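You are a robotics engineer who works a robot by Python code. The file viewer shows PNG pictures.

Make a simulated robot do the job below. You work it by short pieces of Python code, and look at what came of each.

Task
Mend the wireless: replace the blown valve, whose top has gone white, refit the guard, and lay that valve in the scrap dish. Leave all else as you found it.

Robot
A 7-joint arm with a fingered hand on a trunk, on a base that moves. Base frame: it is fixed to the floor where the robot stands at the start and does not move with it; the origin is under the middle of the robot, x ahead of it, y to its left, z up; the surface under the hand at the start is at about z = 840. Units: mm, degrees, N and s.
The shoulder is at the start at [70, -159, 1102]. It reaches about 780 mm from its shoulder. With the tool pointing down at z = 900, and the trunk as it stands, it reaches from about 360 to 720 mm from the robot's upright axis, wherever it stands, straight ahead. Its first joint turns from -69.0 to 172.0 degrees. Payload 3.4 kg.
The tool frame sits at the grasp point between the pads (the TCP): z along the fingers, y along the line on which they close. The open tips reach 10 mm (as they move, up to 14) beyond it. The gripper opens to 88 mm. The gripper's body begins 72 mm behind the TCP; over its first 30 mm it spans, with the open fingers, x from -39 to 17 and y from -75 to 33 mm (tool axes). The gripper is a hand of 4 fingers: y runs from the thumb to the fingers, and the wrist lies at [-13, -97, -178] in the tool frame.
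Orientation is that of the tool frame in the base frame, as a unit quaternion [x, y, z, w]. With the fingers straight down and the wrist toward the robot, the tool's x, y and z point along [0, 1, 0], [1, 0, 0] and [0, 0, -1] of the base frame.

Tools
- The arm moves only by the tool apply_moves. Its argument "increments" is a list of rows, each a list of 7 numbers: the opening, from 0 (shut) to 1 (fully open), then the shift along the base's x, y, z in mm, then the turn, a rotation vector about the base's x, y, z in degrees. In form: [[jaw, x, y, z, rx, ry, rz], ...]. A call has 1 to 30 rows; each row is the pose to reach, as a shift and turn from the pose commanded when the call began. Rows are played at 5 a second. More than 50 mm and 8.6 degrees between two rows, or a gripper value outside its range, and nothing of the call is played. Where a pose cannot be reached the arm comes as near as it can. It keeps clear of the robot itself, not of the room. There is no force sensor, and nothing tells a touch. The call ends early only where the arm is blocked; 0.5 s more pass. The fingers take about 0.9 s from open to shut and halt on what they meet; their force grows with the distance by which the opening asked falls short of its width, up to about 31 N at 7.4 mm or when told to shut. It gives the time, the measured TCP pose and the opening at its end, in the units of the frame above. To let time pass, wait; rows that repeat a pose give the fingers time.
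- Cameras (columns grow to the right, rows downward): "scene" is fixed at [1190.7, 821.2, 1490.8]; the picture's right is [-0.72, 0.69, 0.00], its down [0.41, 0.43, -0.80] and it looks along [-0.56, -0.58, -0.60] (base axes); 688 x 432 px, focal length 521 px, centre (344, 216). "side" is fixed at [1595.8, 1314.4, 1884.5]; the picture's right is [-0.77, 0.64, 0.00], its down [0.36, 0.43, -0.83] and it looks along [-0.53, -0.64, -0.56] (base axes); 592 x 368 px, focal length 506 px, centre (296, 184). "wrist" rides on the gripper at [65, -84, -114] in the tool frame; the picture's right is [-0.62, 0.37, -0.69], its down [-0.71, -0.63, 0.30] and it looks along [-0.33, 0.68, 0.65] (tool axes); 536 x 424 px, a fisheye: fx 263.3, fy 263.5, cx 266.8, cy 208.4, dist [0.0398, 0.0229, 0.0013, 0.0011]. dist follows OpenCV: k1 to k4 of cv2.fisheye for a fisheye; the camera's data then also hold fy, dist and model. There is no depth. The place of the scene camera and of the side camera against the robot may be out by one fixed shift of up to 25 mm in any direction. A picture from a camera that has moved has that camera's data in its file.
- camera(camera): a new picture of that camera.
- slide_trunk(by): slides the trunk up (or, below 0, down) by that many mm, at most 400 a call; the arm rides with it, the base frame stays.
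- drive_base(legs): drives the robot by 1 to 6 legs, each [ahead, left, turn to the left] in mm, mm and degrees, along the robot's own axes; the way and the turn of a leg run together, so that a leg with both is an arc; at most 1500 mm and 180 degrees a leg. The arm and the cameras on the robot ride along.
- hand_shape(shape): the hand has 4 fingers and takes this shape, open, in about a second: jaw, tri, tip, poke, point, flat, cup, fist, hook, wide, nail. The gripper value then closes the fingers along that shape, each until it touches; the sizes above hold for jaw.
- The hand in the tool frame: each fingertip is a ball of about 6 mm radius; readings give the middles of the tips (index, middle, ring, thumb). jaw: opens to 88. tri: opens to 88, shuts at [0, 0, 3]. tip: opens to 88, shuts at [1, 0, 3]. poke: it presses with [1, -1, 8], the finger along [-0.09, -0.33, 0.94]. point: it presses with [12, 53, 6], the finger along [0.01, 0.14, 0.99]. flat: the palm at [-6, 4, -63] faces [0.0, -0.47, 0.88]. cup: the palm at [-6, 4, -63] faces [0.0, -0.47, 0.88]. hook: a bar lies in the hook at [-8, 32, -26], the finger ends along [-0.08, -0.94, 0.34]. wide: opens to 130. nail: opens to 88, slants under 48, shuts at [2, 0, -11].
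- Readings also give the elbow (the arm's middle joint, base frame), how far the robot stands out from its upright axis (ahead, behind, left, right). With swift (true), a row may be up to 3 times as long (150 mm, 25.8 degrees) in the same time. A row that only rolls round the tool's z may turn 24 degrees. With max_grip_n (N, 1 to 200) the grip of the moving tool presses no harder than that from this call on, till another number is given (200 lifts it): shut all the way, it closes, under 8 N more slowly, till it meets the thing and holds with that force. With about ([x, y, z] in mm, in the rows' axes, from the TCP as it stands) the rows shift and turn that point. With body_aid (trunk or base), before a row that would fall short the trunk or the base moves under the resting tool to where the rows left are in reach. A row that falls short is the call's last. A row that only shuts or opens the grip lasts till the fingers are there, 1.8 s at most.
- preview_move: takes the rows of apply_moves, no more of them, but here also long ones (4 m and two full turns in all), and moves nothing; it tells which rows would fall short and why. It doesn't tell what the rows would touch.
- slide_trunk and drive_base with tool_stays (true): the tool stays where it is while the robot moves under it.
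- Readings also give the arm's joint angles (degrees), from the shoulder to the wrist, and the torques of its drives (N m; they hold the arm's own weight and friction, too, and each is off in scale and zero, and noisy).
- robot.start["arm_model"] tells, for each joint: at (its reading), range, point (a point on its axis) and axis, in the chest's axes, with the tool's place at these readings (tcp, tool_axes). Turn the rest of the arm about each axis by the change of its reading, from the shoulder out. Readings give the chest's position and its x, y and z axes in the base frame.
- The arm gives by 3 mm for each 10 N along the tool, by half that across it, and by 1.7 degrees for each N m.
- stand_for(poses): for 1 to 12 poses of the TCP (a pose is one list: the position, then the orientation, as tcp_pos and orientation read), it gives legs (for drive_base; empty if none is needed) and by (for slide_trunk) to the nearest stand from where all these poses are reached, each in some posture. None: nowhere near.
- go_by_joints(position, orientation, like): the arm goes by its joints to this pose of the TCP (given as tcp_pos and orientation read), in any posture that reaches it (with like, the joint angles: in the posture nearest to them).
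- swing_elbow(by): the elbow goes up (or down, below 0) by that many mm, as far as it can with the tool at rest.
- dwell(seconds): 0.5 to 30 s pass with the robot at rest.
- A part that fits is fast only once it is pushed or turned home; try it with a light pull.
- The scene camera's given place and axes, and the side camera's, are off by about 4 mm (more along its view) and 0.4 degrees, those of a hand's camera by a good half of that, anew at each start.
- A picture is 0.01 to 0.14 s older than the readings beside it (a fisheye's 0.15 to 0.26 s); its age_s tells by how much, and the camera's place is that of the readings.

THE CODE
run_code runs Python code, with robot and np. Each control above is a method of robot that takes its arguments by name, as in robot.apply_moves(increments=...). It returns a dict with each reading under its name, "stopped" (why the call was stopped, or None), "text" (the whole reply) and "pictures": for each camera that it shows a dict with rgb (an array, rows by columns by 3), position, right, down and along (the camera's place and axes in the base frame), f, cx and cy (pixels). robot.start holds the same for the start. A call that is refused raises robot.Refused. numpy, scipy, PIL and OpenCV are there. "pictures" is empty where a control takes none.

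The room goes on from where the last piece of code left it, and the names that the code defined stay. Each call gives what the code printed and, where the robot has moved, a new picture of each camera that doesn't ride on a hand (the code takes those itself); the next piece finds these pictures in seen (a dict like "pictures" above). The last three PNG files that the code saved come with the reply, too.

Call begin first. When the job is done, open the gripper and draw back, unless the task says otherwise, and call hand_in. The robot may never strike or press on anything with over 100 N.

Request:
begin()

```text
The code runs in /workdir/runs/start0.
t: 0.0
tcp_pos: [540.9, 98.6, 1100.9]
orientation: [0.707, 0.707, 0.001, 0.0]
opening: 87.7
shape: jaw
fingertips: [[4.6, 48.8, 2.7], [-9.7, 50.0, 3.0], [-22.4, 50.0, -0.5], [0.7, -50.2, 1.2]]
joint angles: [139.2, 2.4, 57.3, 78.4, 110.6, 62.1, -112.7]
joint torques: [10.78, 2.72, 2.75, -4.11, -0.24, -0.14, -0.03]
elbow: [267.5, -145.0, 1305.7]
trunk travel left (down, up): [-725.0, 115.0]
robot x, y, heading: [0.5, 1.0, -0.3]
stands out: [605.0, 225.0, 226.0, 226.0]
chest position: [0.7, -0.0, 1101.5]
chest axes: [[1.0, 0.0, -0.0007], [0.0, 1.0, 0.0004], [0.0007, -0.0004, 1.0]]
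at 0 s; pictures: scene, side
```

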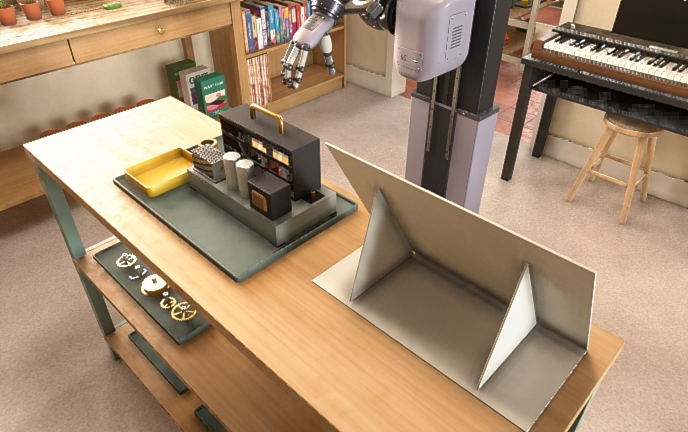

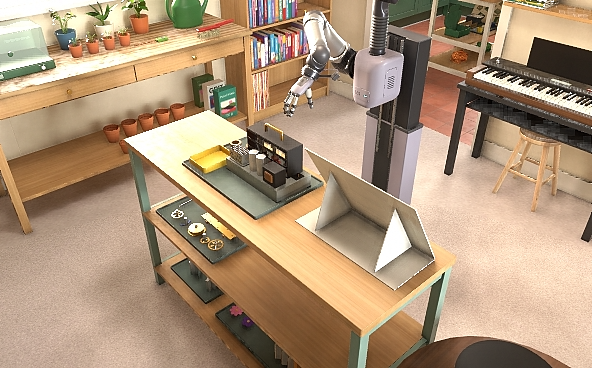

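```python
import numpy as np, cv2
from PIL import Image
print(robot.start.keys())
for k,v in robot.start.items():
    if k!='pictures': print(k, v)
r=robot.camera(camera='wrist')
print(r['text'])
w=r['pictures']['wrist']
print({k:v for k,v in w.items() if k!='rgb'})
def save(rgb,name,box=None,s=2):
    im=Image.fromarray(rgb)
    if box: im=im.crop(box)
    im=im.resize((int(im.width*s),int(im.height*s)),Image.LANCZOS); im.save(name)
save(w['rgb'],'w.png')
sc=robot.start['pictures']['scene']
print({k:v for k,v in sc.items() if k!='rgb'})
save(sc['rgb'],'s.png',(100,80,380,300),4)
save(robot.start['pictures']['side']['rgb'],'d.png',(170,100,340,230),6)
```

```text
dict_keys(['stopped', 'text', 't', 'tcp_pos', 'orientation', 'opening', 'shape', 'fingertips', 'joint angles', 'joint torques', 'elbow', 'trunk travel left (down, up)', 'robot x, y, heading', 'stands out', 'chest position', 'chest axes', 'pictures', 'arm_model'])
stopped None
text t: 0.0
tcp_pos: [540.9, 98.6, 1100.9]
orientation: [0.707, 0.707, 0.001, 0.0]
opening: 87.7
shape: jaw
fingertips: [[4.6, 48.8, 2.7], [-9.7, 50.0, 3.0], [-22.4, 50.0, -0.5], [0.7, -50.2, 1.2]]
joint angles: [139.2, 2.4, 57.3, 78.4, 110.6, 62.1, -112.7]
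joint torques: [10.78, 2.72, 2.75, -4.11, -0.24, -0.14, -0.03]
elbow: [267.5, -145.0, 1305.7]
trunk travel left (down, up): [-725.0, 115.0]
robot x, y, heading: [0.5, 1.0, -0.3]
stands out: [605.0, 225.0, 226.0, 226.0]
chest position: [0.7, -0.0, 1101.5]
chest axes: [[1.0, 0.0, -0.0007], [0.0, 1.0, 0.0004], [0.0007, -0.0004, 1.0]]
t 0.0
tcp_pos [540.9, 98.6, 1100.9]
orientation [0.707, 0.707, 0.001, 0.0]
opening 87.7
shape jaw
fingertips [[4.6, 48.8, 2.7], [-9.7, 50.0, 3.0], [-22.4, 50.0, -0.5], [0.7, -50.2, 1.2]]
joint angles [139.2, 2.4, 57.3, 78.4, 110.6, 62.1, -112.7]
joint torques [10.78, 2.72, 2.75, -4.11, -0.24, -0.14, -0.03]
elbow [267.5, -145.0, 1305.7]
trunk travel left (down, up) [-725.0, 115.0]
robot x, y, heading [0.5, 1.0, -0.3]
stands out [605.0, 225.0, 226.0, 226.0]
chest position [0.7, -0.0, 1101.5]
chest axes [[1.0, 0.0, -0.0007], [0.0, 1.0, 0.0004], [0.0007, -0.0004, 1.0]]
arm_model {'at': [139.21, 2.44, 57.33, 78.37, 110.59, 62.14, -112.73], 'range': [[-66.0, 170.0], [-23.0, 147.0], [-147.0, 147.0], [2.0, 144.0], [-164.0, 164.0], [-115.0, 115.0], [-172.0, 172.0]], 'point': [[69.2, -91.7, 0.4], [69.2, -158.3, 0.4], [124.0, -161.9, 63.9], [264.0, -146.1, 202.8], [331.7, -75.9, 210.3], [442.0, 86.1, 177.3], [475.1, 86.1, 133.4]], 'axis': [[0.0, -1.0, 0.0004], [0.7576, -0.0003, -0.6527], [0.6521, -0.0422, 0.7569], [-0.6228, 0.5396, 0.5666], [0.5549, 0.8151, -0.1663], [-0.7353, 0.3871, -0.5563], [0.6033, -0.0001, -0.7975]], 'slides': [False, False, False, False, False, False, False], 'tcp': [539.2, 98.7, -0.4], 'tool_axes': [[0.0006, 1.0, 0.0004], [1.0, -0.0006, 0.0019], [0.0019, 0.0004, -1.0]]}
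taken
{'position': array([ 456.1,  164. , 1214.4]), 'right': array([ 0.3683, -0.6207,  0.6921]), 'down': array([-0.6294, -0.7145, -0.3058]), 'along': array([ 0.6843, -0.323 , -0.6537]), 'f': 263.3, 'cx': 266.8, 'cy': 208.4, 'fy': 263.5, 'dist': array([0.0398, 0.0229, 0.0013, 0.0011]), 'model': 'fisheye', 'age_s': 0.199}
{'position': array([1190.7,  821.2, 1490.8]), 'right': array([-0.7225,  0.6914,  0.    ]), 'down': array([ 0.4118,  0.4304, -0.8032]), 'along': array([-0.5553, -0.5803, -0.5956]), 'f': 520.7, 'cx': 344.0, 'cy': 216.0, 'age_s': 0.1}
at 0 s; pictures: w.png, s.png, d.png
```

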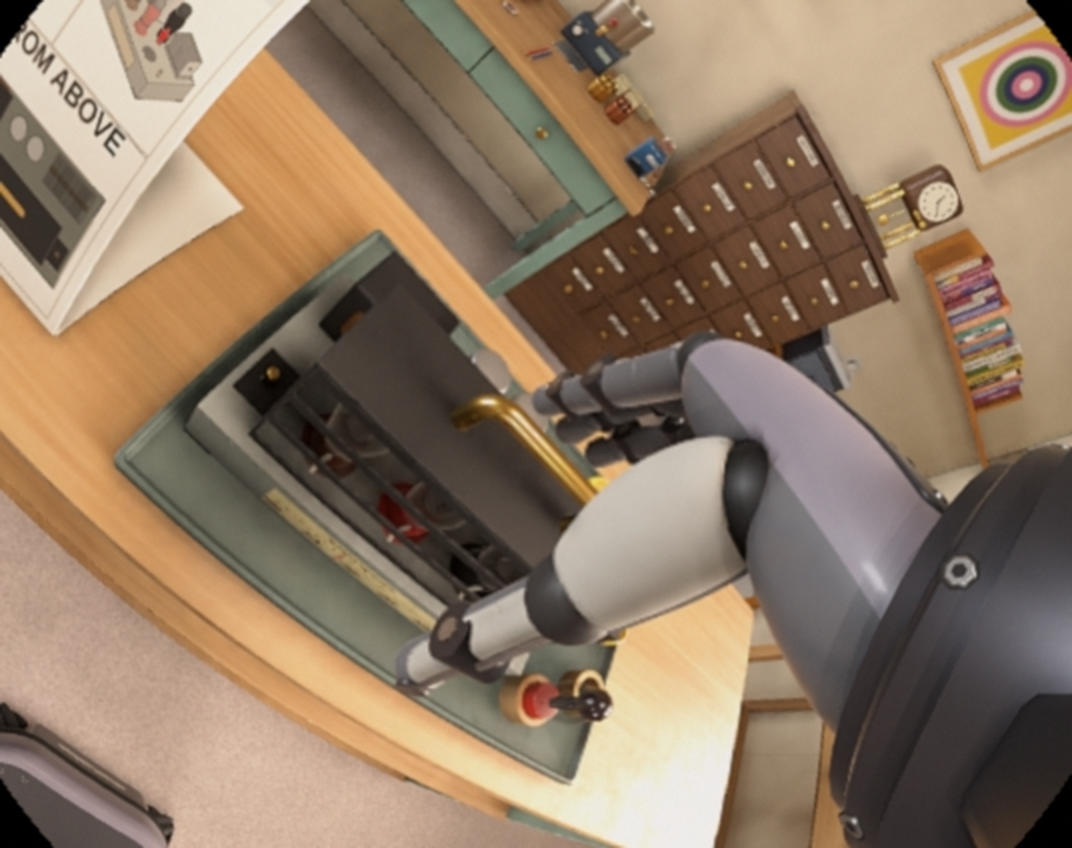

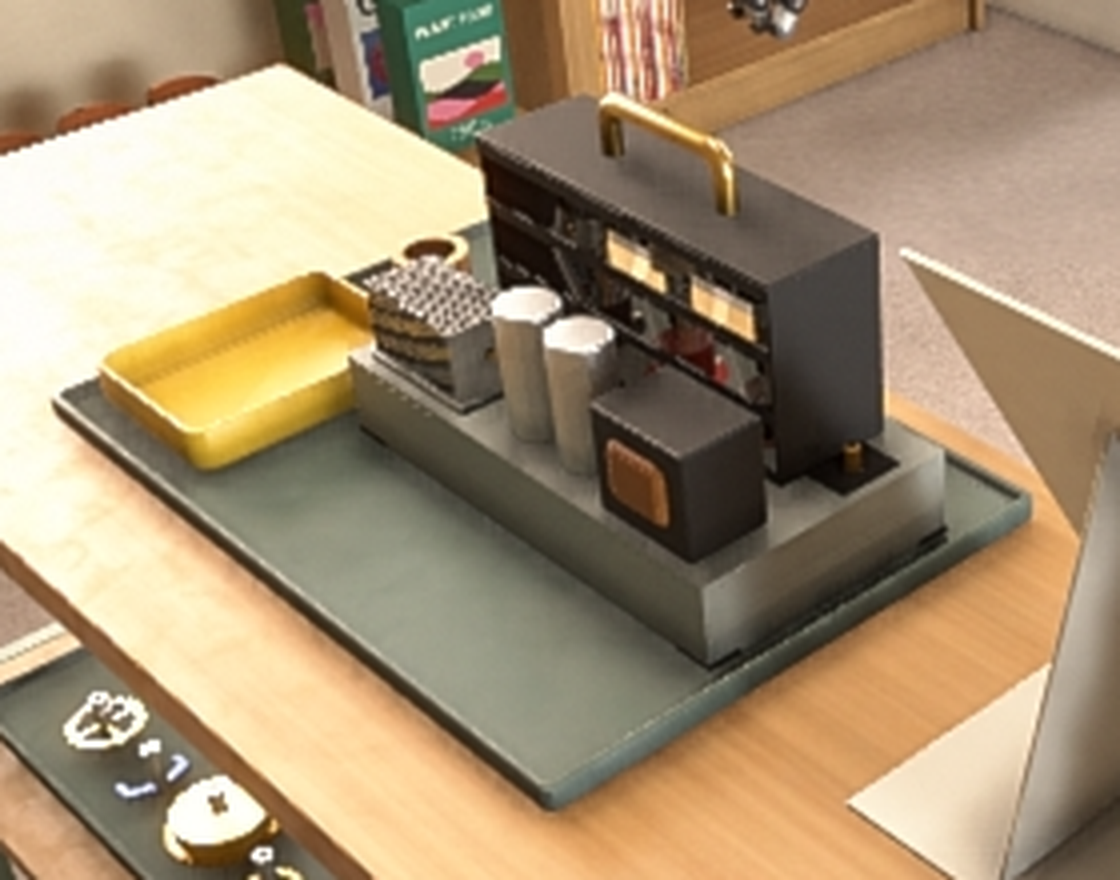

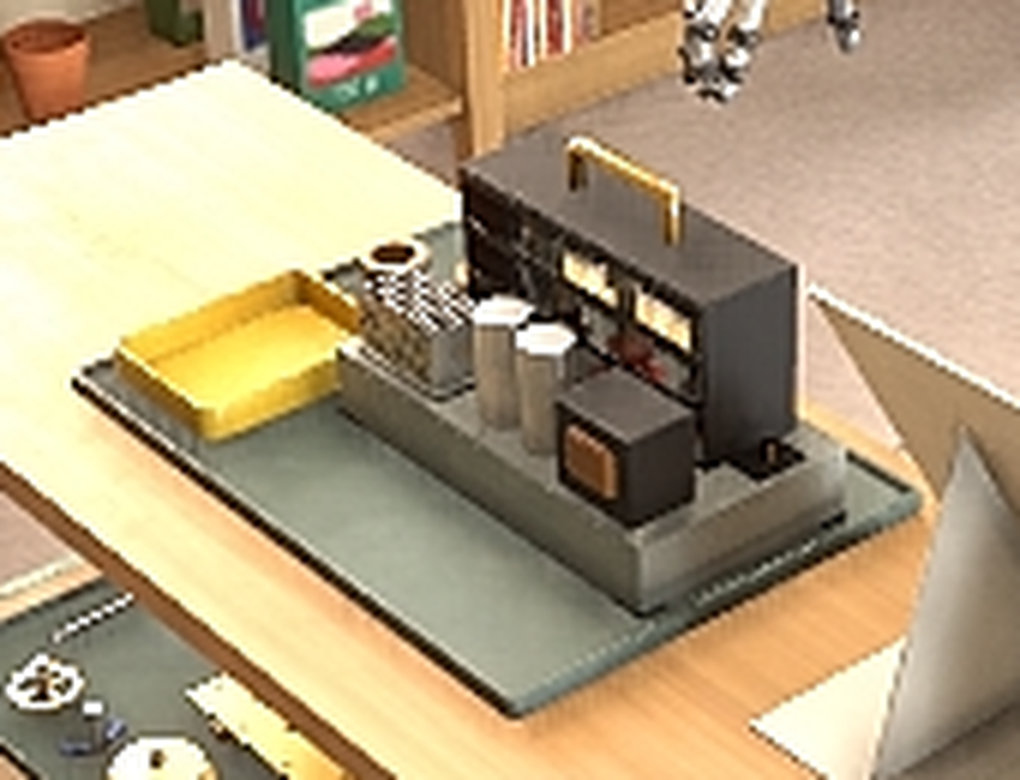

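```python
from scipy.spatial.transform import Rotation as Rot, Slerp
from scipy.optimize import least_squares
np.set_printoptions(precision=1,suppress=True,linewidth=160)
def ray(c,u,v):
    if c.get('model')=='fisheye':
        K=np.array([[c['f'],0,c['cx']],[0,c['fy'],c['cy']],[0,0,1]])
        x=(u-c['cx'])/c['f']; y=(v-c['cy'])/c['fy']; td=np.hypot(x,y); k=c['dist']; th=td
        for i in range(30):
            f=th*(1+k[0]*th**2+k[1]*th**4+k[2]*th**6+k[3]*th**8)-td
            df=1+3*k[0]*th**2+5*k[1]*th**4+7*k[2]*th**6+9*k[3]*th**8
            th-=f/df
        d=np.array([x/td*np.sin(th),y/td*np.sin(th),np.cos(th)]) if td>1e-9 else np.array([0,0,1.])
    else:
        d=np.array([(u-c['cx'])/c['f'],(v-c['cy'])/c['f'],1])
    d=d[0]*np.array(c['right'])+d[1]*np.array(c['down'])+d[2]*np.array(c['along'])
    return np.array(c['position'],float),d/np.linalg.norm(d)
def proj(c,P):
    P=np.array(P,float); q=P-np.array(c['position'])
    x=q@np.array(c['right']); y=q@np.array(c['down']); z=q@np.array(c['along'])
    if c.get('model')=='fisheye':
        r=np.hypot(x,y)+1e-12; th=np.arctan2(r,z); k=c['dist']
        td=th*(1+k[0]*th**2+k[1]*th**4+k[2]*th**6+k[3]*th**8)
        return np.stack([c['cx']+c['f']*td*x/r,c['cy']+c['fy']*td*y/r],-1)
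    return np.stack([c['cx']+c['f']*x/z,c['cy']+c['f']*y/z],-1)
def onz(c,u,v,z):
    o,d=ray(c,u,v); return o+d*(z-o[2])/d[2]
def tri(*obs):
    A=np.zeros((3,3));b=np.zeros(3);rs=[]
    for c,u,v in obs:
        o,d=ray(c,u,v);M=np.eye(3)-np.outer(d,d);A+=M;b+=M@o;rs.append((o,M))
    P=np.linalg.solve(A,b); return P,[round(float(np.linalg.norm(M@(P-o))),1) for o,M in rs]
S0=robot.start['pictures']['scene'];D0=robot.start['pictures']['side'];W0=w
print('board corners')
for a,b in [((326,143),(307,151)),((596,273),(416,209)),((313,280),(296,221)),((525,429),(394,290)),((588,352),(435,259))]:
    print(tri((S0,*a),(D0,*b)))
print('mat')
for a in [(113,181),(238,281),(357,206)]: print(onz(S0,*a,845))
print('table')
for a in [(24,146),(170,96),(623,341)]: print(onz(S0,*a,840))
print('handle',tri((S0,100+610/4,80+100/4),(D0,170+575/6,100+145/6)),tri((S0,100+725/4,80+150/4),(D0,170+675/6,100+192/6),(W0,480/2,405/2)))
print('guard corner',tri((S0,100+878/4,80+235/4),(D0,170+797/6,100+265/6),(W0,318/2,365/2)))
print('guard corner',tri((S0,100+770/4,80+285/4),(D0,170+705/6,100+307/6),(W0,400/2,288/2)))
print('switch',tri((S0,100+853/4,80+447/4),(D0,170+772/6,100+445/6),(W0,272/2,374/2)))
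print('mat',tri((S0,357,206),(W0,118/2,460/2)),tri((S0,238,281),(W0,380/2,232/2)))
```

```text
board corners
(array([ 639.7,  208.7, 1040.6]), [6.9, 6.9])
(array([ 691.7,  706.1, 1101.1]), [5.5, 5.5])
(array([796.8, 343.7, 903.5]), [4.8, 4.8])
(array([738.5, 707.2, 843.3]), [4.5, 4.5])
(array([554.2, 706.1, 848.6]), [6.8, 6.8])
mat
[ 877.8 -271.   845. ]
[859.6 201.9 845. ]
[543.7 185.3 845. ]
table
[ 968.3 -597.6  840. ]
[ 542.6 -622.4  840. ]
[494.4 733.3 840. ]
handle (array([ 648.5,   -3.7, 1052.9]), [6.4, 6.4]) (array([ 634.3,   86.1, 1044.5]), [14.5, 12.5, 22.7])
guard corner (array([ 598.2,  154.1, 1016.2]), [14.0, 9.5, 18.9])
guard corner (array([ 669.1,  156.9, 1015.6]), [12.3, 9.4, 17.9])
switch (array([632. , 171.7, 917.5]), [15.4, 7.4, 19.2])
mat (array([539.7, 205.8, 852.5]), [17.4, 17.4]) (array([858. , 221.4, 849.8]), [13.0, 13.0])
at 0 s; pictures: none, as the robot has not moved
```

```python
state={'pos':np.array(robot.start['tcp_pos']),'R':Rot.from_quat(robot.start['orientation']),'jaw':1.0,'last':robot.start}
RD=Rot.from_matrix(np.array([[0,1,0],[1,0,0],[0,0,-1.]]).T)
state['R']=RD
def Rz(a): return Rot.from_euler('z',a,degrees=True)
def Ry(a): return Rot.from_euler('y',a,degrees=True)
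def Rx(a): return Rot.from_euler('x',a,degrees=True)
def brief(r):
    R=Rot.from_quat(r['orientation'])
    print('t',r['t'],'tcp',r['tcp_pos'],'rot vs down',(R*RD.inv()).as_rotvec(degrees=True),'open',r['opening'],'stopped',r['stopped'],'\n  q',r['joint angles'],'tau',r['joint torques'],'elbow',r['elbow'])
def sync(r):
    state['pos']=np.array(r['tcp_pos']);state['R']=Rot.from_quat(r['orientation']);state['last']=r
def rows_to(pos=None,R=None,jaw=None,step=30,astep=6):
    p0=state['pos'];R0=state['R']
    pos=p0 if pos is None else np.array(pos,float); R=R0 if R is None else R
    jaw=state['jaw'] if jaw is None else jaw
    dp=pos-p0; rv=(R*R0.inv()).as_rotvec(degrees=True)
    n=int(max(1,np.ceil(np.linalg.norm(dp)/step),np.ceil(np.linalg.norm(rv)/astep)))
    return [[float(jaw)]+list(map(float,dp*(i+1)/n))+list(map(float,rv*(i+1)/n)) for i in range(n)],pos,R,jaw
def go(pos=None,R=None,jaw=None,step=30,astep=6,quiet=False,hold=0,**kw):
    rows,pos,R,jaw=rows_to(pos,R,jaw,step,astep)
    rows=rows+[rows[-1]]*hold
    assert len(rows)<=30,len(rows)
    r=robot.apply_moves(increments=rows,**kw)
    state['jaw']=jaw;state['last']=r
    if r['stopped']:
        sync(r); print('STOPPED',r['text'])
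    else:
        state['pos']=pos;state['R']=R
    if not quiet: brief(r)
    return r
def pv(pos=None,R=None):
    rows,_,_,_=rows_to(pos,R)
    print(robot.preview_move(increments=rows)['text'])
pics={}
def snap(name,s=2,wait=True):
    if wait: robot.dwell(seconds=0.5)
    r=robot.camera(camera='wrist'); c=r['pictures']['wrist']; pics[name]=c
    c['tcp']=np.array(state['last']['tcp_pos']); c['R']=Rot.from_quat(state['last']['orientation'])
    if s: save(c['rgb'],name+'.png',s=s)
    return c
pv([400,380,1130])
pv([400,300,1130],Rz(25)*RD)
print(robot.stand_for(poses=[[400,450,1100]+list(RD.as_quat())])['text'])
```

```text
would fall short: row 7, 8, 9, 10, 11 (row 7: the arm would meet the robot's body; short by 29.0 mm and 0.0 degrees; no clear posture reaches the last pose from here; it does with the base 0.0 mm ahead and 200.0 to the left; with body_aid the robot looks for a place from which the rows are in reach)
fingertips at the last pose, as now bent (base frame): [[448.0, 385.0, 1129.0], [449.0, 371.0, 1128.0], [449.0, 357.0, 1131.0], [349.0, 380.0, 1130.0]]
would fall short: row 9 (row 9: the arm would meet the robot's body; short by 8.0 mm and 1.0 degrees; no clear posture reaches the last pose from here; it does with the base 71.0 mm ahead and 71.0 to the left; it does with the tool turned by [14.0, 6.0, 0.0] degrees about the base axes; with body_aid the robot looks for a place from which the rows are in reach)
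fingertips at the last pose, as now bent (base frame): [[441.0, 325.0, 1129.0], [448.0, 313.0, 1128.0], [454.0, 300.0, 1131.0], [354.0, 279.0, 1130.0]]
legs: [[75.0, 225.0, 0.0]]
by: 0.0
at 0 s; pictures: scene, side
```

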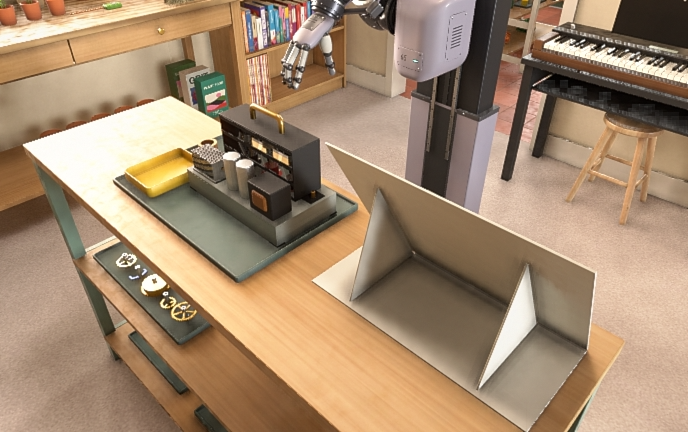

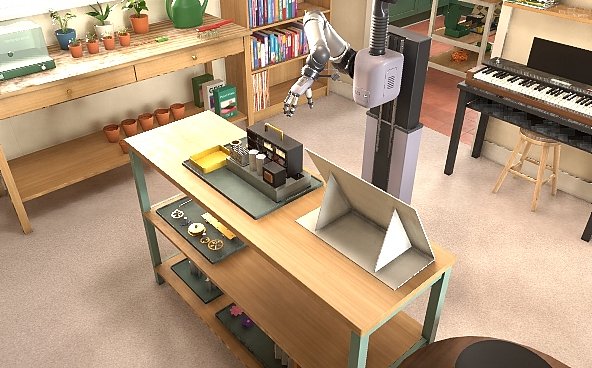

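```python
for a in [(508,180),(565,202),(622,222),(540,157)]: print(onz(S0,*a,0))
r=robot.drive_base(legs=[[-60,330,0]]);brief(r);sync(r);print(r['robot x, y, heading'])
c=snap('b1')
```

```text
[-1048.9  -261.7     0. ]
[-1076.7    46.1     0. ]
[-1117.   313.     0.]
[-1391.3  -268.5     0. ]
t 2.6 tcp [480.6, 429.8, 1100.9] rot vs down [ 0.1 -0.1  0. ] open 87.7 stopped None 
  q [139.2, 2.5, 57.3, 78.4, 110.6, 62.1, -112.7] tau [10.7, 2.68, 2.84, -4.31, -0.25, -0.12, -0.06] elbow [202.9, 181.3, 1303.5]
[-63.7, 329.6, 0.3]
at 3 s; pictures: scene, side, b1.png
```

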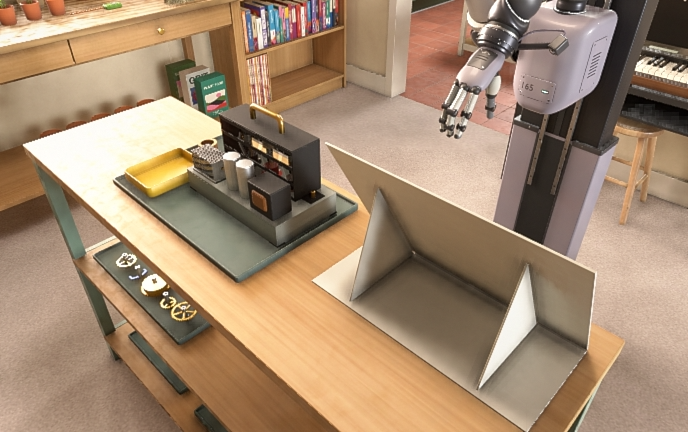

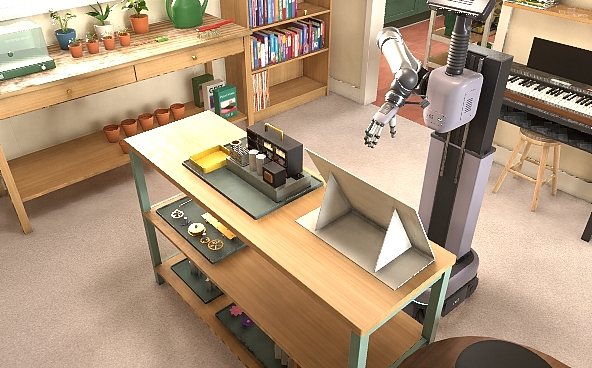

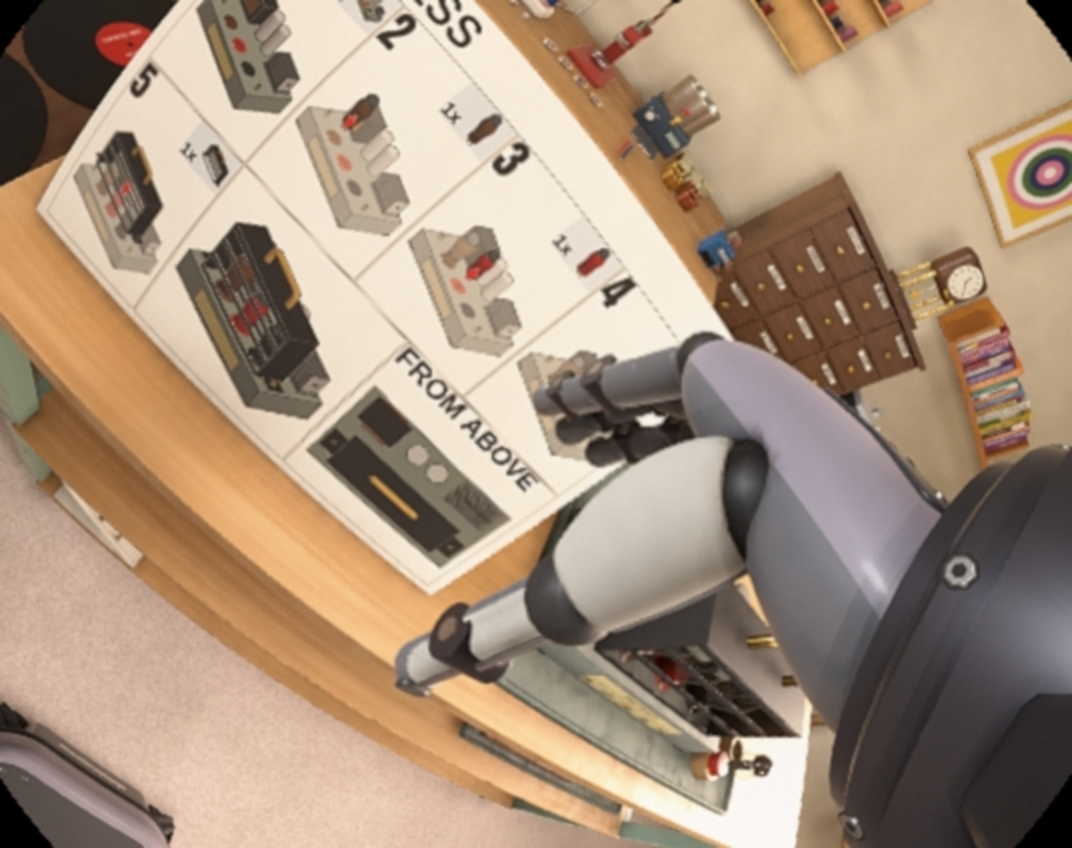

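```python
pv([470,440,1100],Rz(25)*RD)
go([470,440,1100],Rz(25)*RD)
c=snap('b2')
def rectify(c,O,U,V,w,h,s=2):
    uu,vv=np.meshgrid(np.arange(int(w*s))/s,np.arange(int(h*s))/s)
    P=np.array(O,float)+uu[...,None]*np.array(U,float)+vv[...,None]*np.array(V,float)
    m=proj(c,P).astype(np.float32)
    return cv2.remap(c['rgb'],m[...,0],m[...,1],cv2.INTER_CUBIC)
def view(c,target,fov=40,n=900,up=(0,0,1)):
    o=np.array(c['position']);a=np.array(target,float)-o;a/=np.linalg.norm(a)
    rr=np.cross(a,up);rr/=np.linalg.norm(rr);dd=np.cross(a,rr)
    f=n/2/np.tan(np.radians(fov/2))
    uu,vv=np.meshgrid(np.arange(n)-n/2,np.arange(n)-n/2)
    P=o+100*(a+uu[...,None]/f*rr+vv[...,None]/f*dd)
    m=proj(c,P).astype(np.float32)
    return {'rgb':cv2.remap(c['rgb'],m[...,0],m[...,1],cv2.INTER_CUBIC),'position':o,'right':rr,'down':dd,'along':a,'f':f,'cx':n/2,'cy':n/2}
V=np.array([-140,0,-255.]);V/=np.linalg.norm(V)
save(rectify(c,[700,760,1120],[0,-1,0],V,460,340,3),'r.png',s=1)
```

```text
every row is in reach
fingertips at the last pose, as now bent (base frame): [[510.0, 465.0, 1098.0], [517.0, 453.0, 1097.0], [523.0, 440.0, 1100.0], [423.0, 419.0, 1100.0]]
t 4.9 tcp [469.3, 439.9, 1101.4] rot vs down [-0.1 -0.1 24.9] open 87.7 stopped None 
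  q [133.9, 10.5, 64.7, 82.2, 110.4, 55.0, -136.6] tau [11.09, 1.54, 3.66, -3.86, -0.15, -0.26, -0.02] elbow [217.4, 145.8, 1285.0]
at 5 s; pictures: scene, side, b2.png, r.png
```

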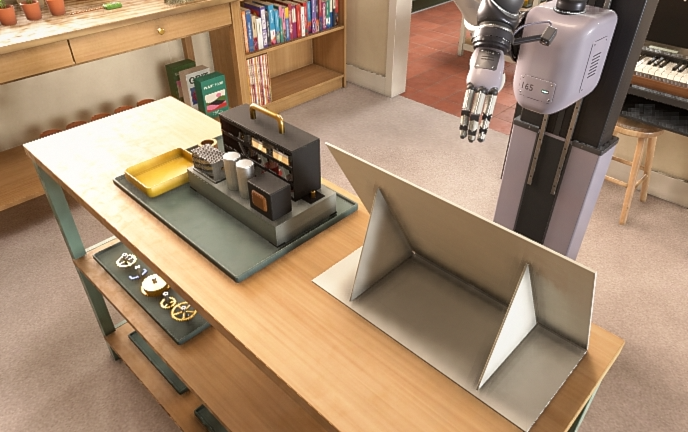

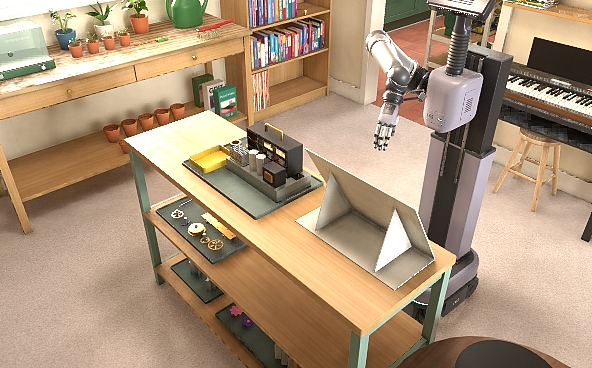

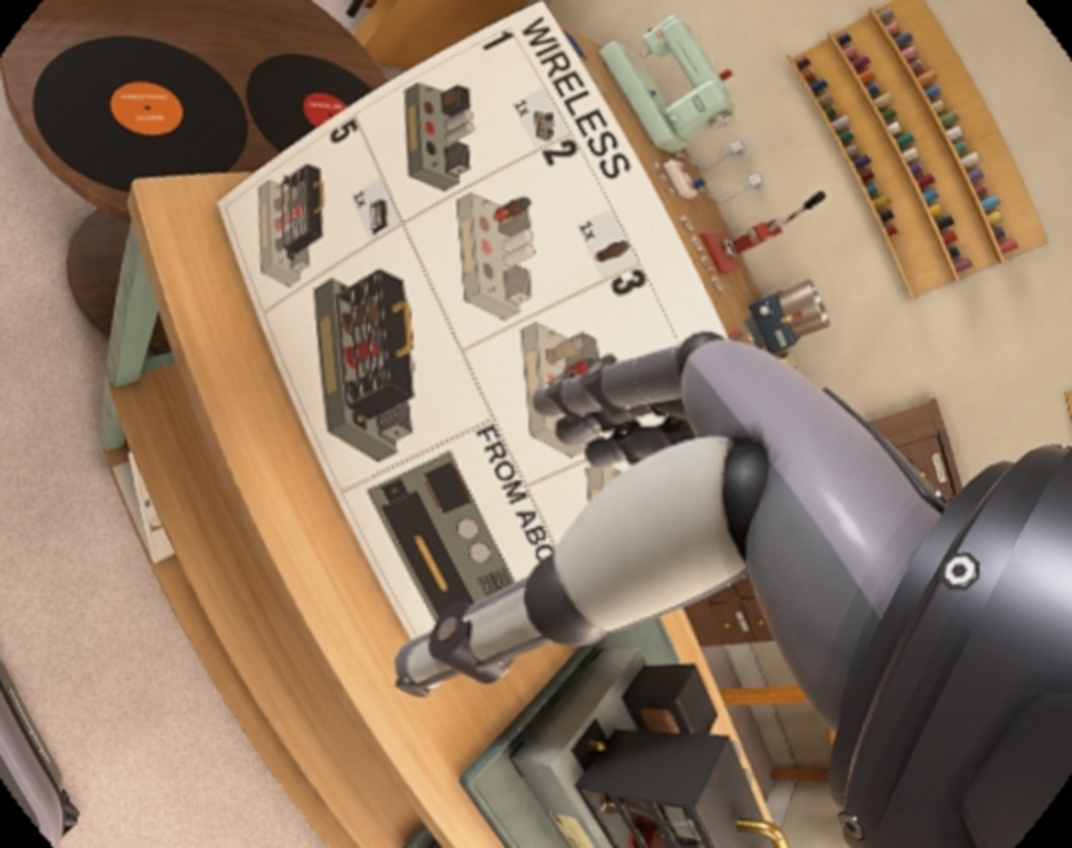

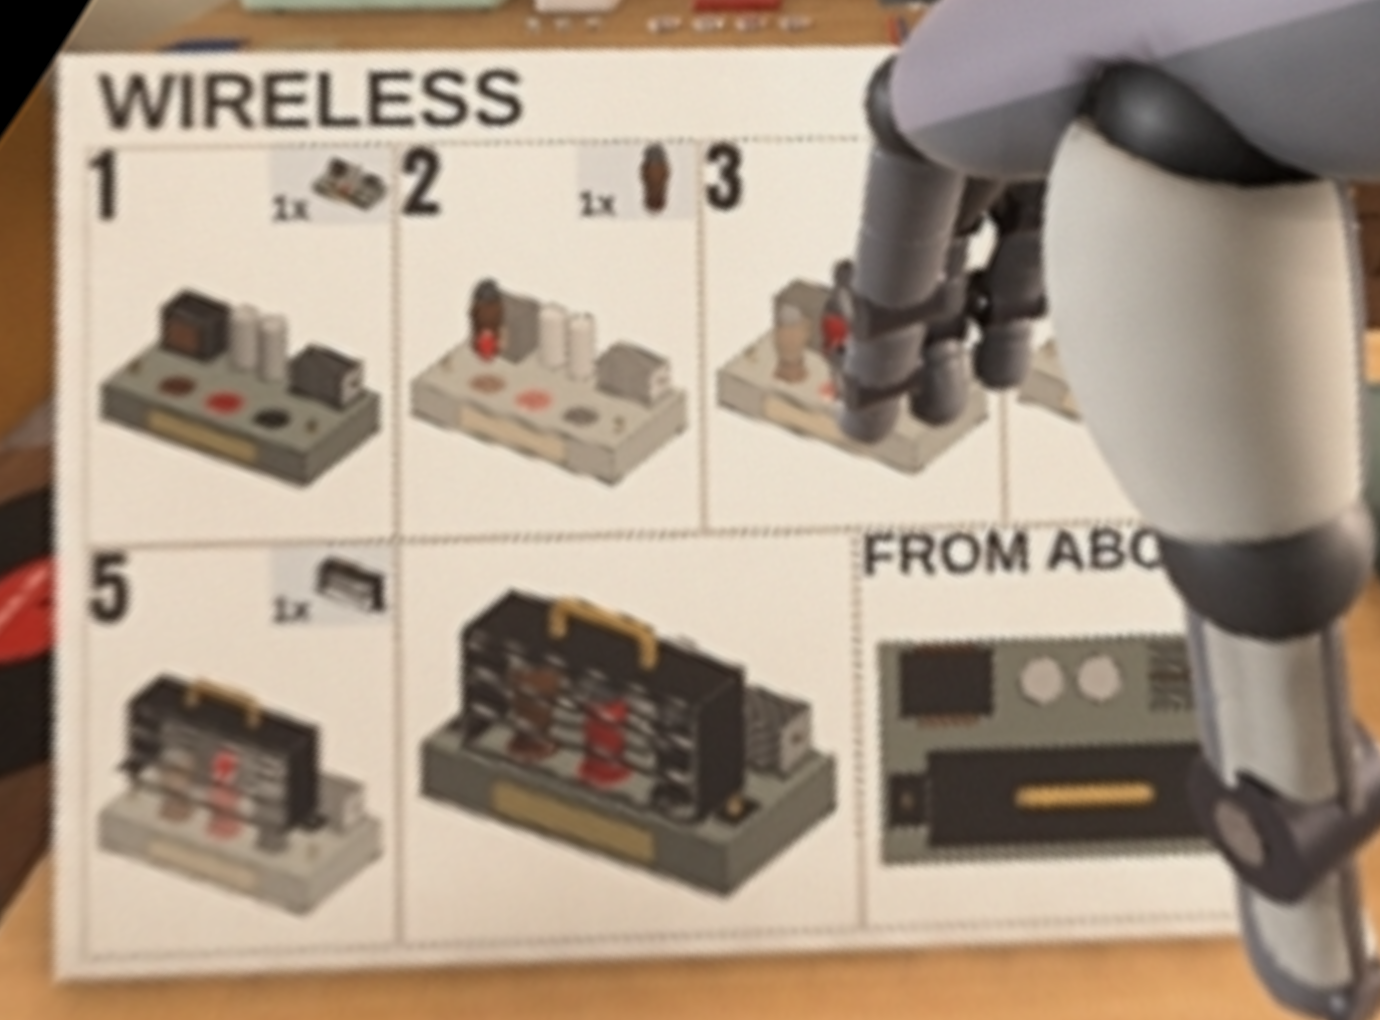

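```python
go([490,270,1110],Rz(15)*RD)
c=snap('b3')
save(rectify(c,[700,560,1120],[0,-1,0],V,260,340,4),'r.png',s=1)
```

```text
t 7.2 tcp [488.5, 269.3, 1109.7] rot vs down [ 0.2  0.2 15.1] open 87.7 stopped None 
  q [139.5, 34.0, 57.2, 92.9, 107.7, 57.6, -142.1] tau [10.98, -1.46, 4.2, -3.63, -0.16, -0.21, -0.08] elbow [179.2, 39.4, 1275.8]
at 8 s; pictures: scene, side, b3.png, r.png
```

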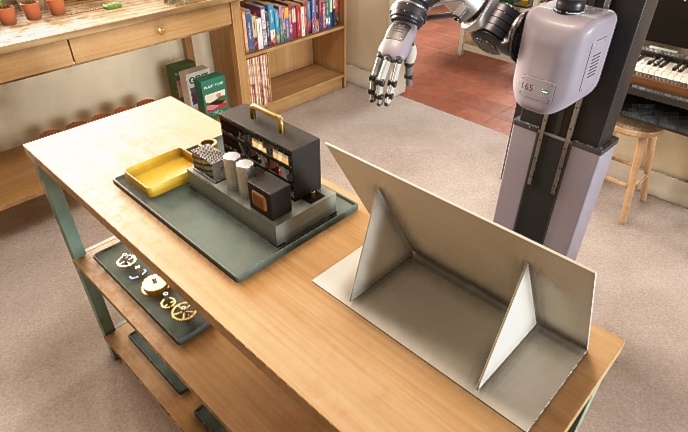

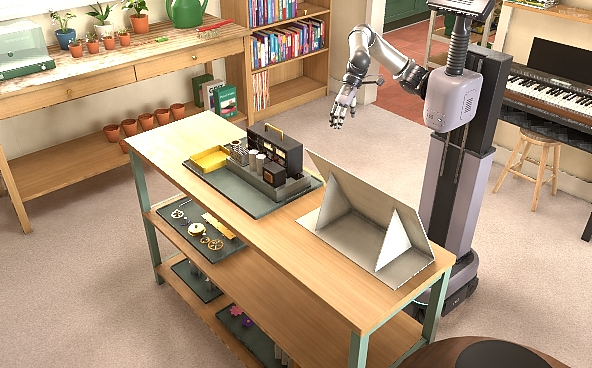

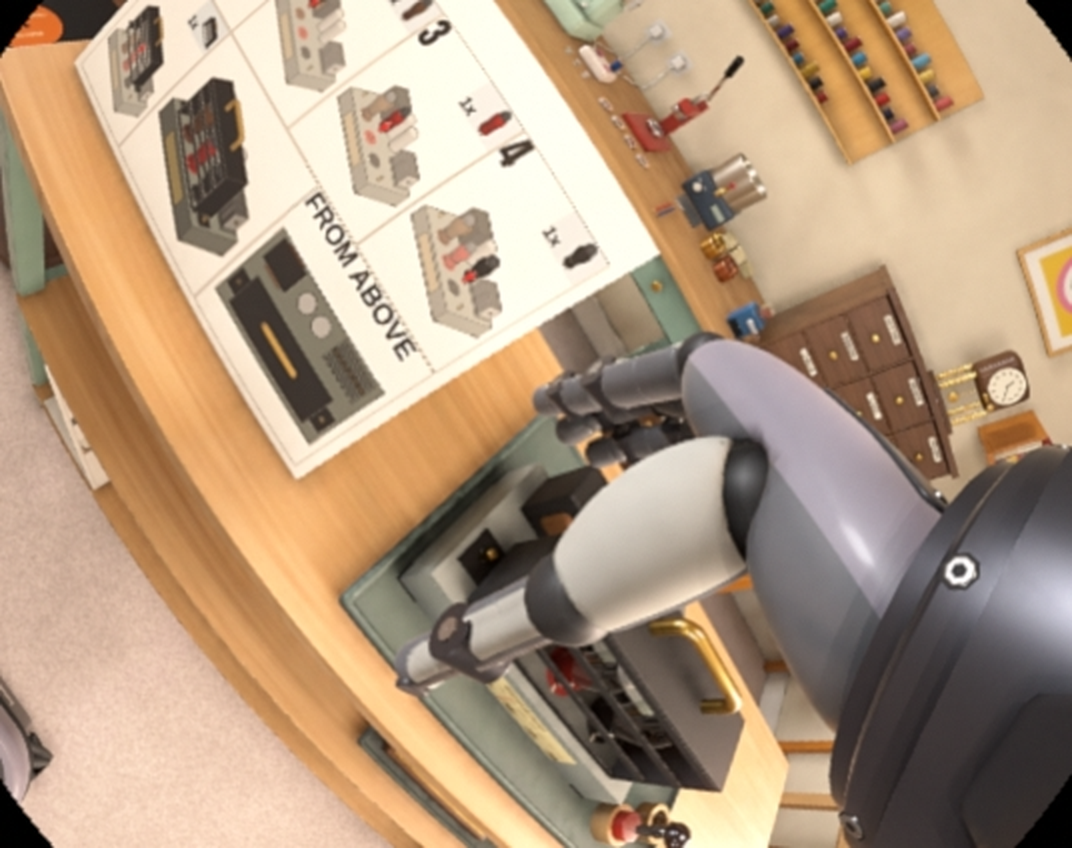

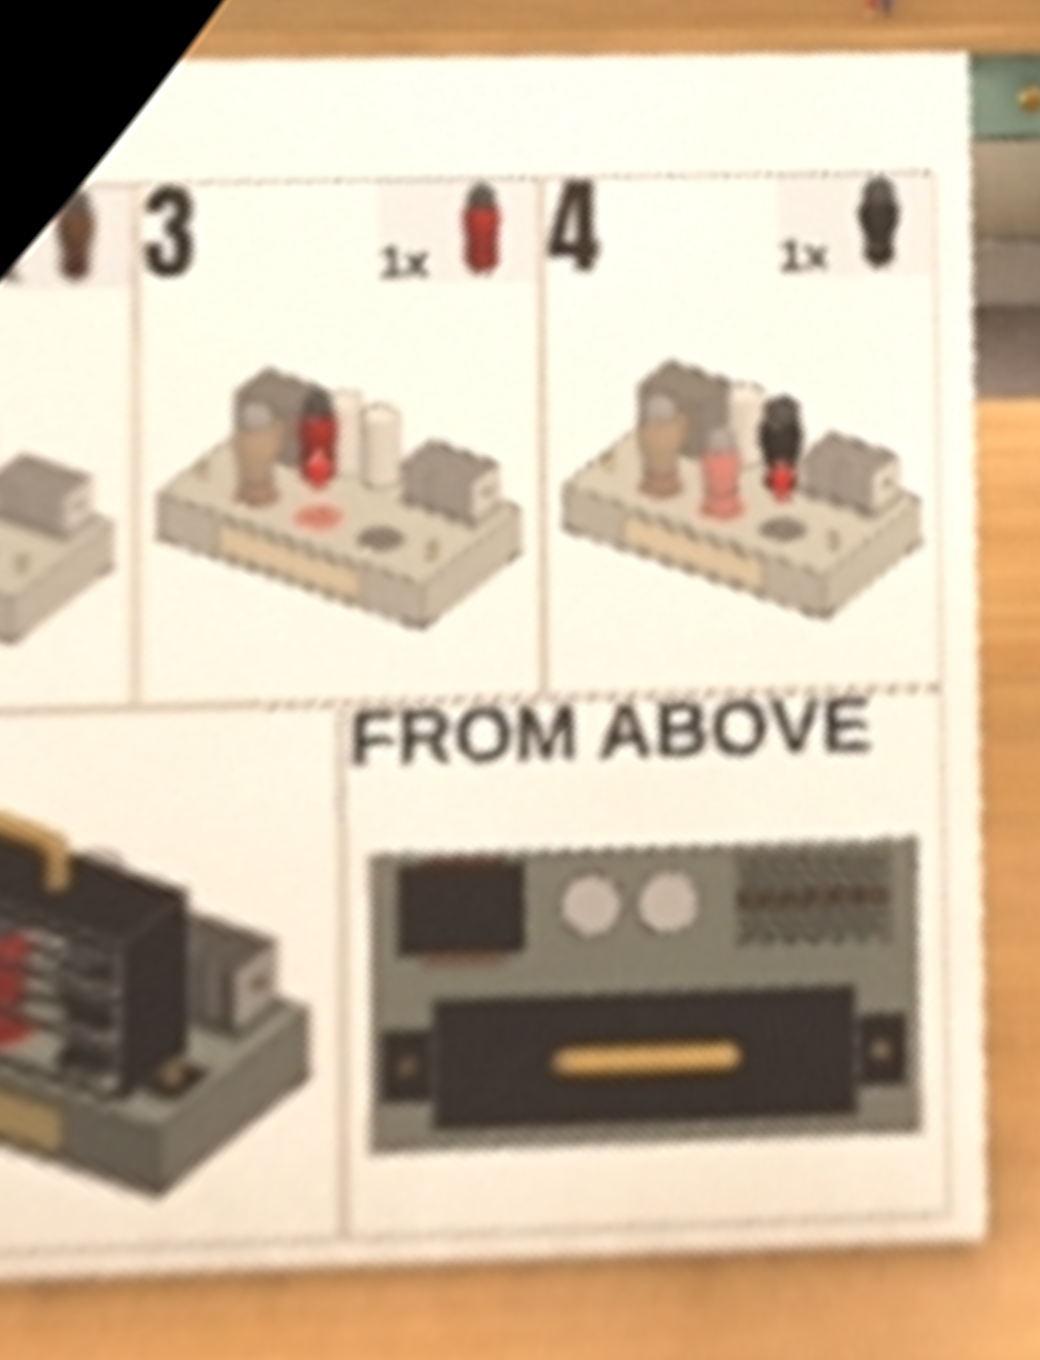

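```python
go([440,230,1150],Rz(10)*RD)
r=robot.drive_base(legs=[[0,-200,0],[120,0,0]]);brief(r);sync(r);print(r['robot x, y, heading'])
go([520,-20,1120],RD)
c=snap('a1')
go([520,-200,1080],RD)
c=snap('a2')
```

```text
t 8.9 tcp [439.2, 228.9, 1147.2] rot vs down [ 0.1 -0.2 10. ] open 87.7 stopped None 
  q [149.9, 42.7, 56.4, 101.8, 107.9, 65.4, -137.8] tau [8.58, -3.62, 4.17, -3.72, -0.1, -0.19, -0.1] elbow [128.9, 0.4, 1283.9]
t 11.9 tcp [557.1, 16.6, 1149.1] rot vs down [ 0.2 -0.2  9.6] open 87.7 stopped None 
  q [149.9, 42.8, 56.4, 101.9, 107.9, 65.4, -137.9] tau [8.63, -2.7, 3.94, -3.21, -0.16, -0.3, -0.03] elbow [251.5, -207.5, 1287.1]
[58.2, 126.2, -0.4]
t 12.9 tcp [520.4, -15.3, 1120.7] rot vs down [0.  0.2 0.1] open 87.7 stopped None 
  q [154.1, 51.4, 53.7, 114.9, 99.8, 70.2, -124.0] tau [7.19, -3.89, 4.4, -3.2, -0.22, -0.12, -0.05] elbow [226.7, -239.7, 1267.3]
t 15.7 tcp [520.4, -197.4, 1078.2] rot vs down [-0.1  0.2  0.1] open 87.7 stopped None 
  q [151.2, 81.4, 53.6, 109.5, 89.4, 77.3, -153.5] tau [6.14, -8.13, 4.95, -1.17, -0.08, -0.33, -0.04] elbow [173.1, -309.2, 1151.3]
at 16 s; pictures: scene, side, a1.png, a2.png
```

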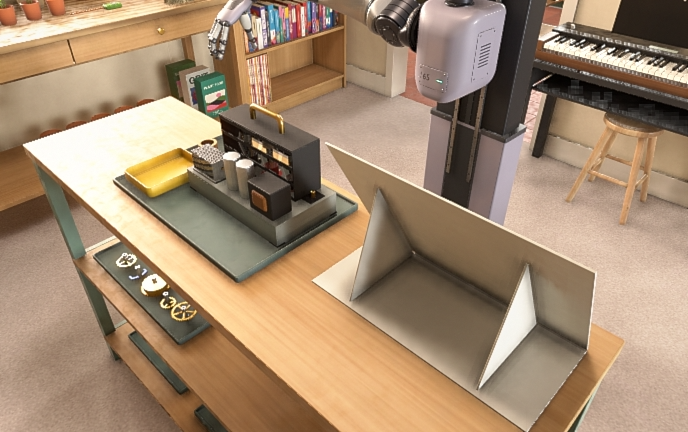

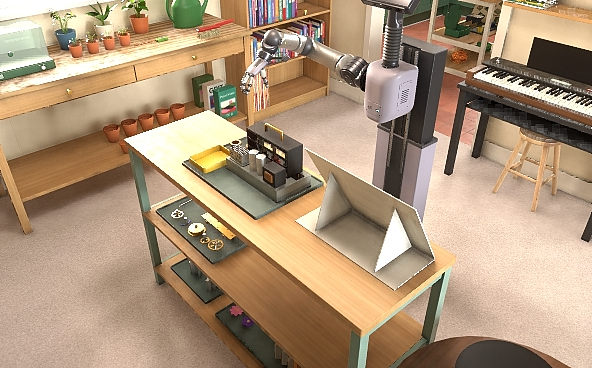

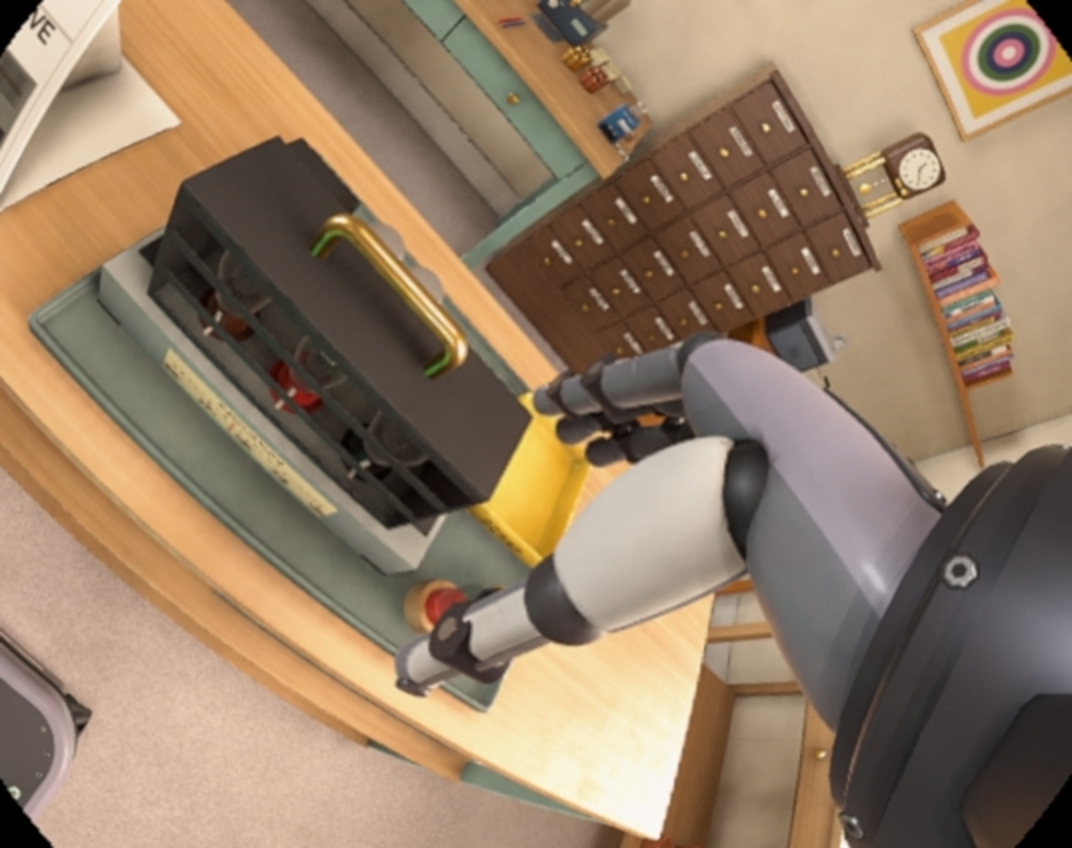

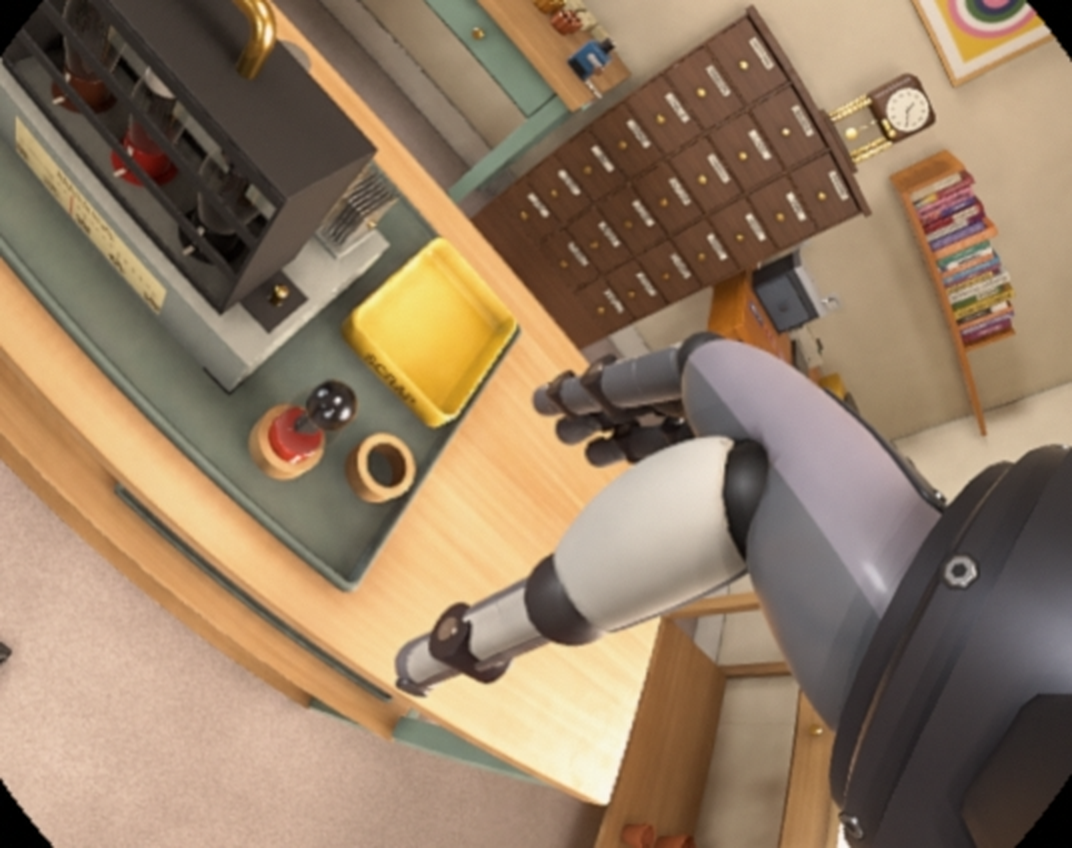

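```python
go([490,-170,960],RD)
c=snap('a3')
go([500,-30,940],RD)
c=snap('a4')
save(view(c,[600,40,890],70)['rgb'],'v.png',s=1)
```

```text
t 17.8 tcp [489.5, -166.0, 960.0] rot vs down [-0.1  0.1  0.1] open 87.7 stopped None 
  q [144.4, 95.0, 45.6, 127.7, 71.6, 70.0, -143.9] tau [4.46, -6.8, 4.75, -0.34, -0.17, -0.38, -0.09] elbow [140.1, -315.0, 1082.9]
t 19.9 tcp [497.6, -28.6, 940.5] rot vs down [-0.1  0.2  0. ] open 87.7 stopped None 
  q [133.8, 63.3, 46.9, 134.3, 64.7, 62.2, -104.3] tau [7.04, -4.24, 4.73, -1.46, -0.31, -0.15, 0.0] elbow [243.3, -273.6, 1185.1]
at 20 s; pictures: scene, side, a3.png, a4.png, v.png
```

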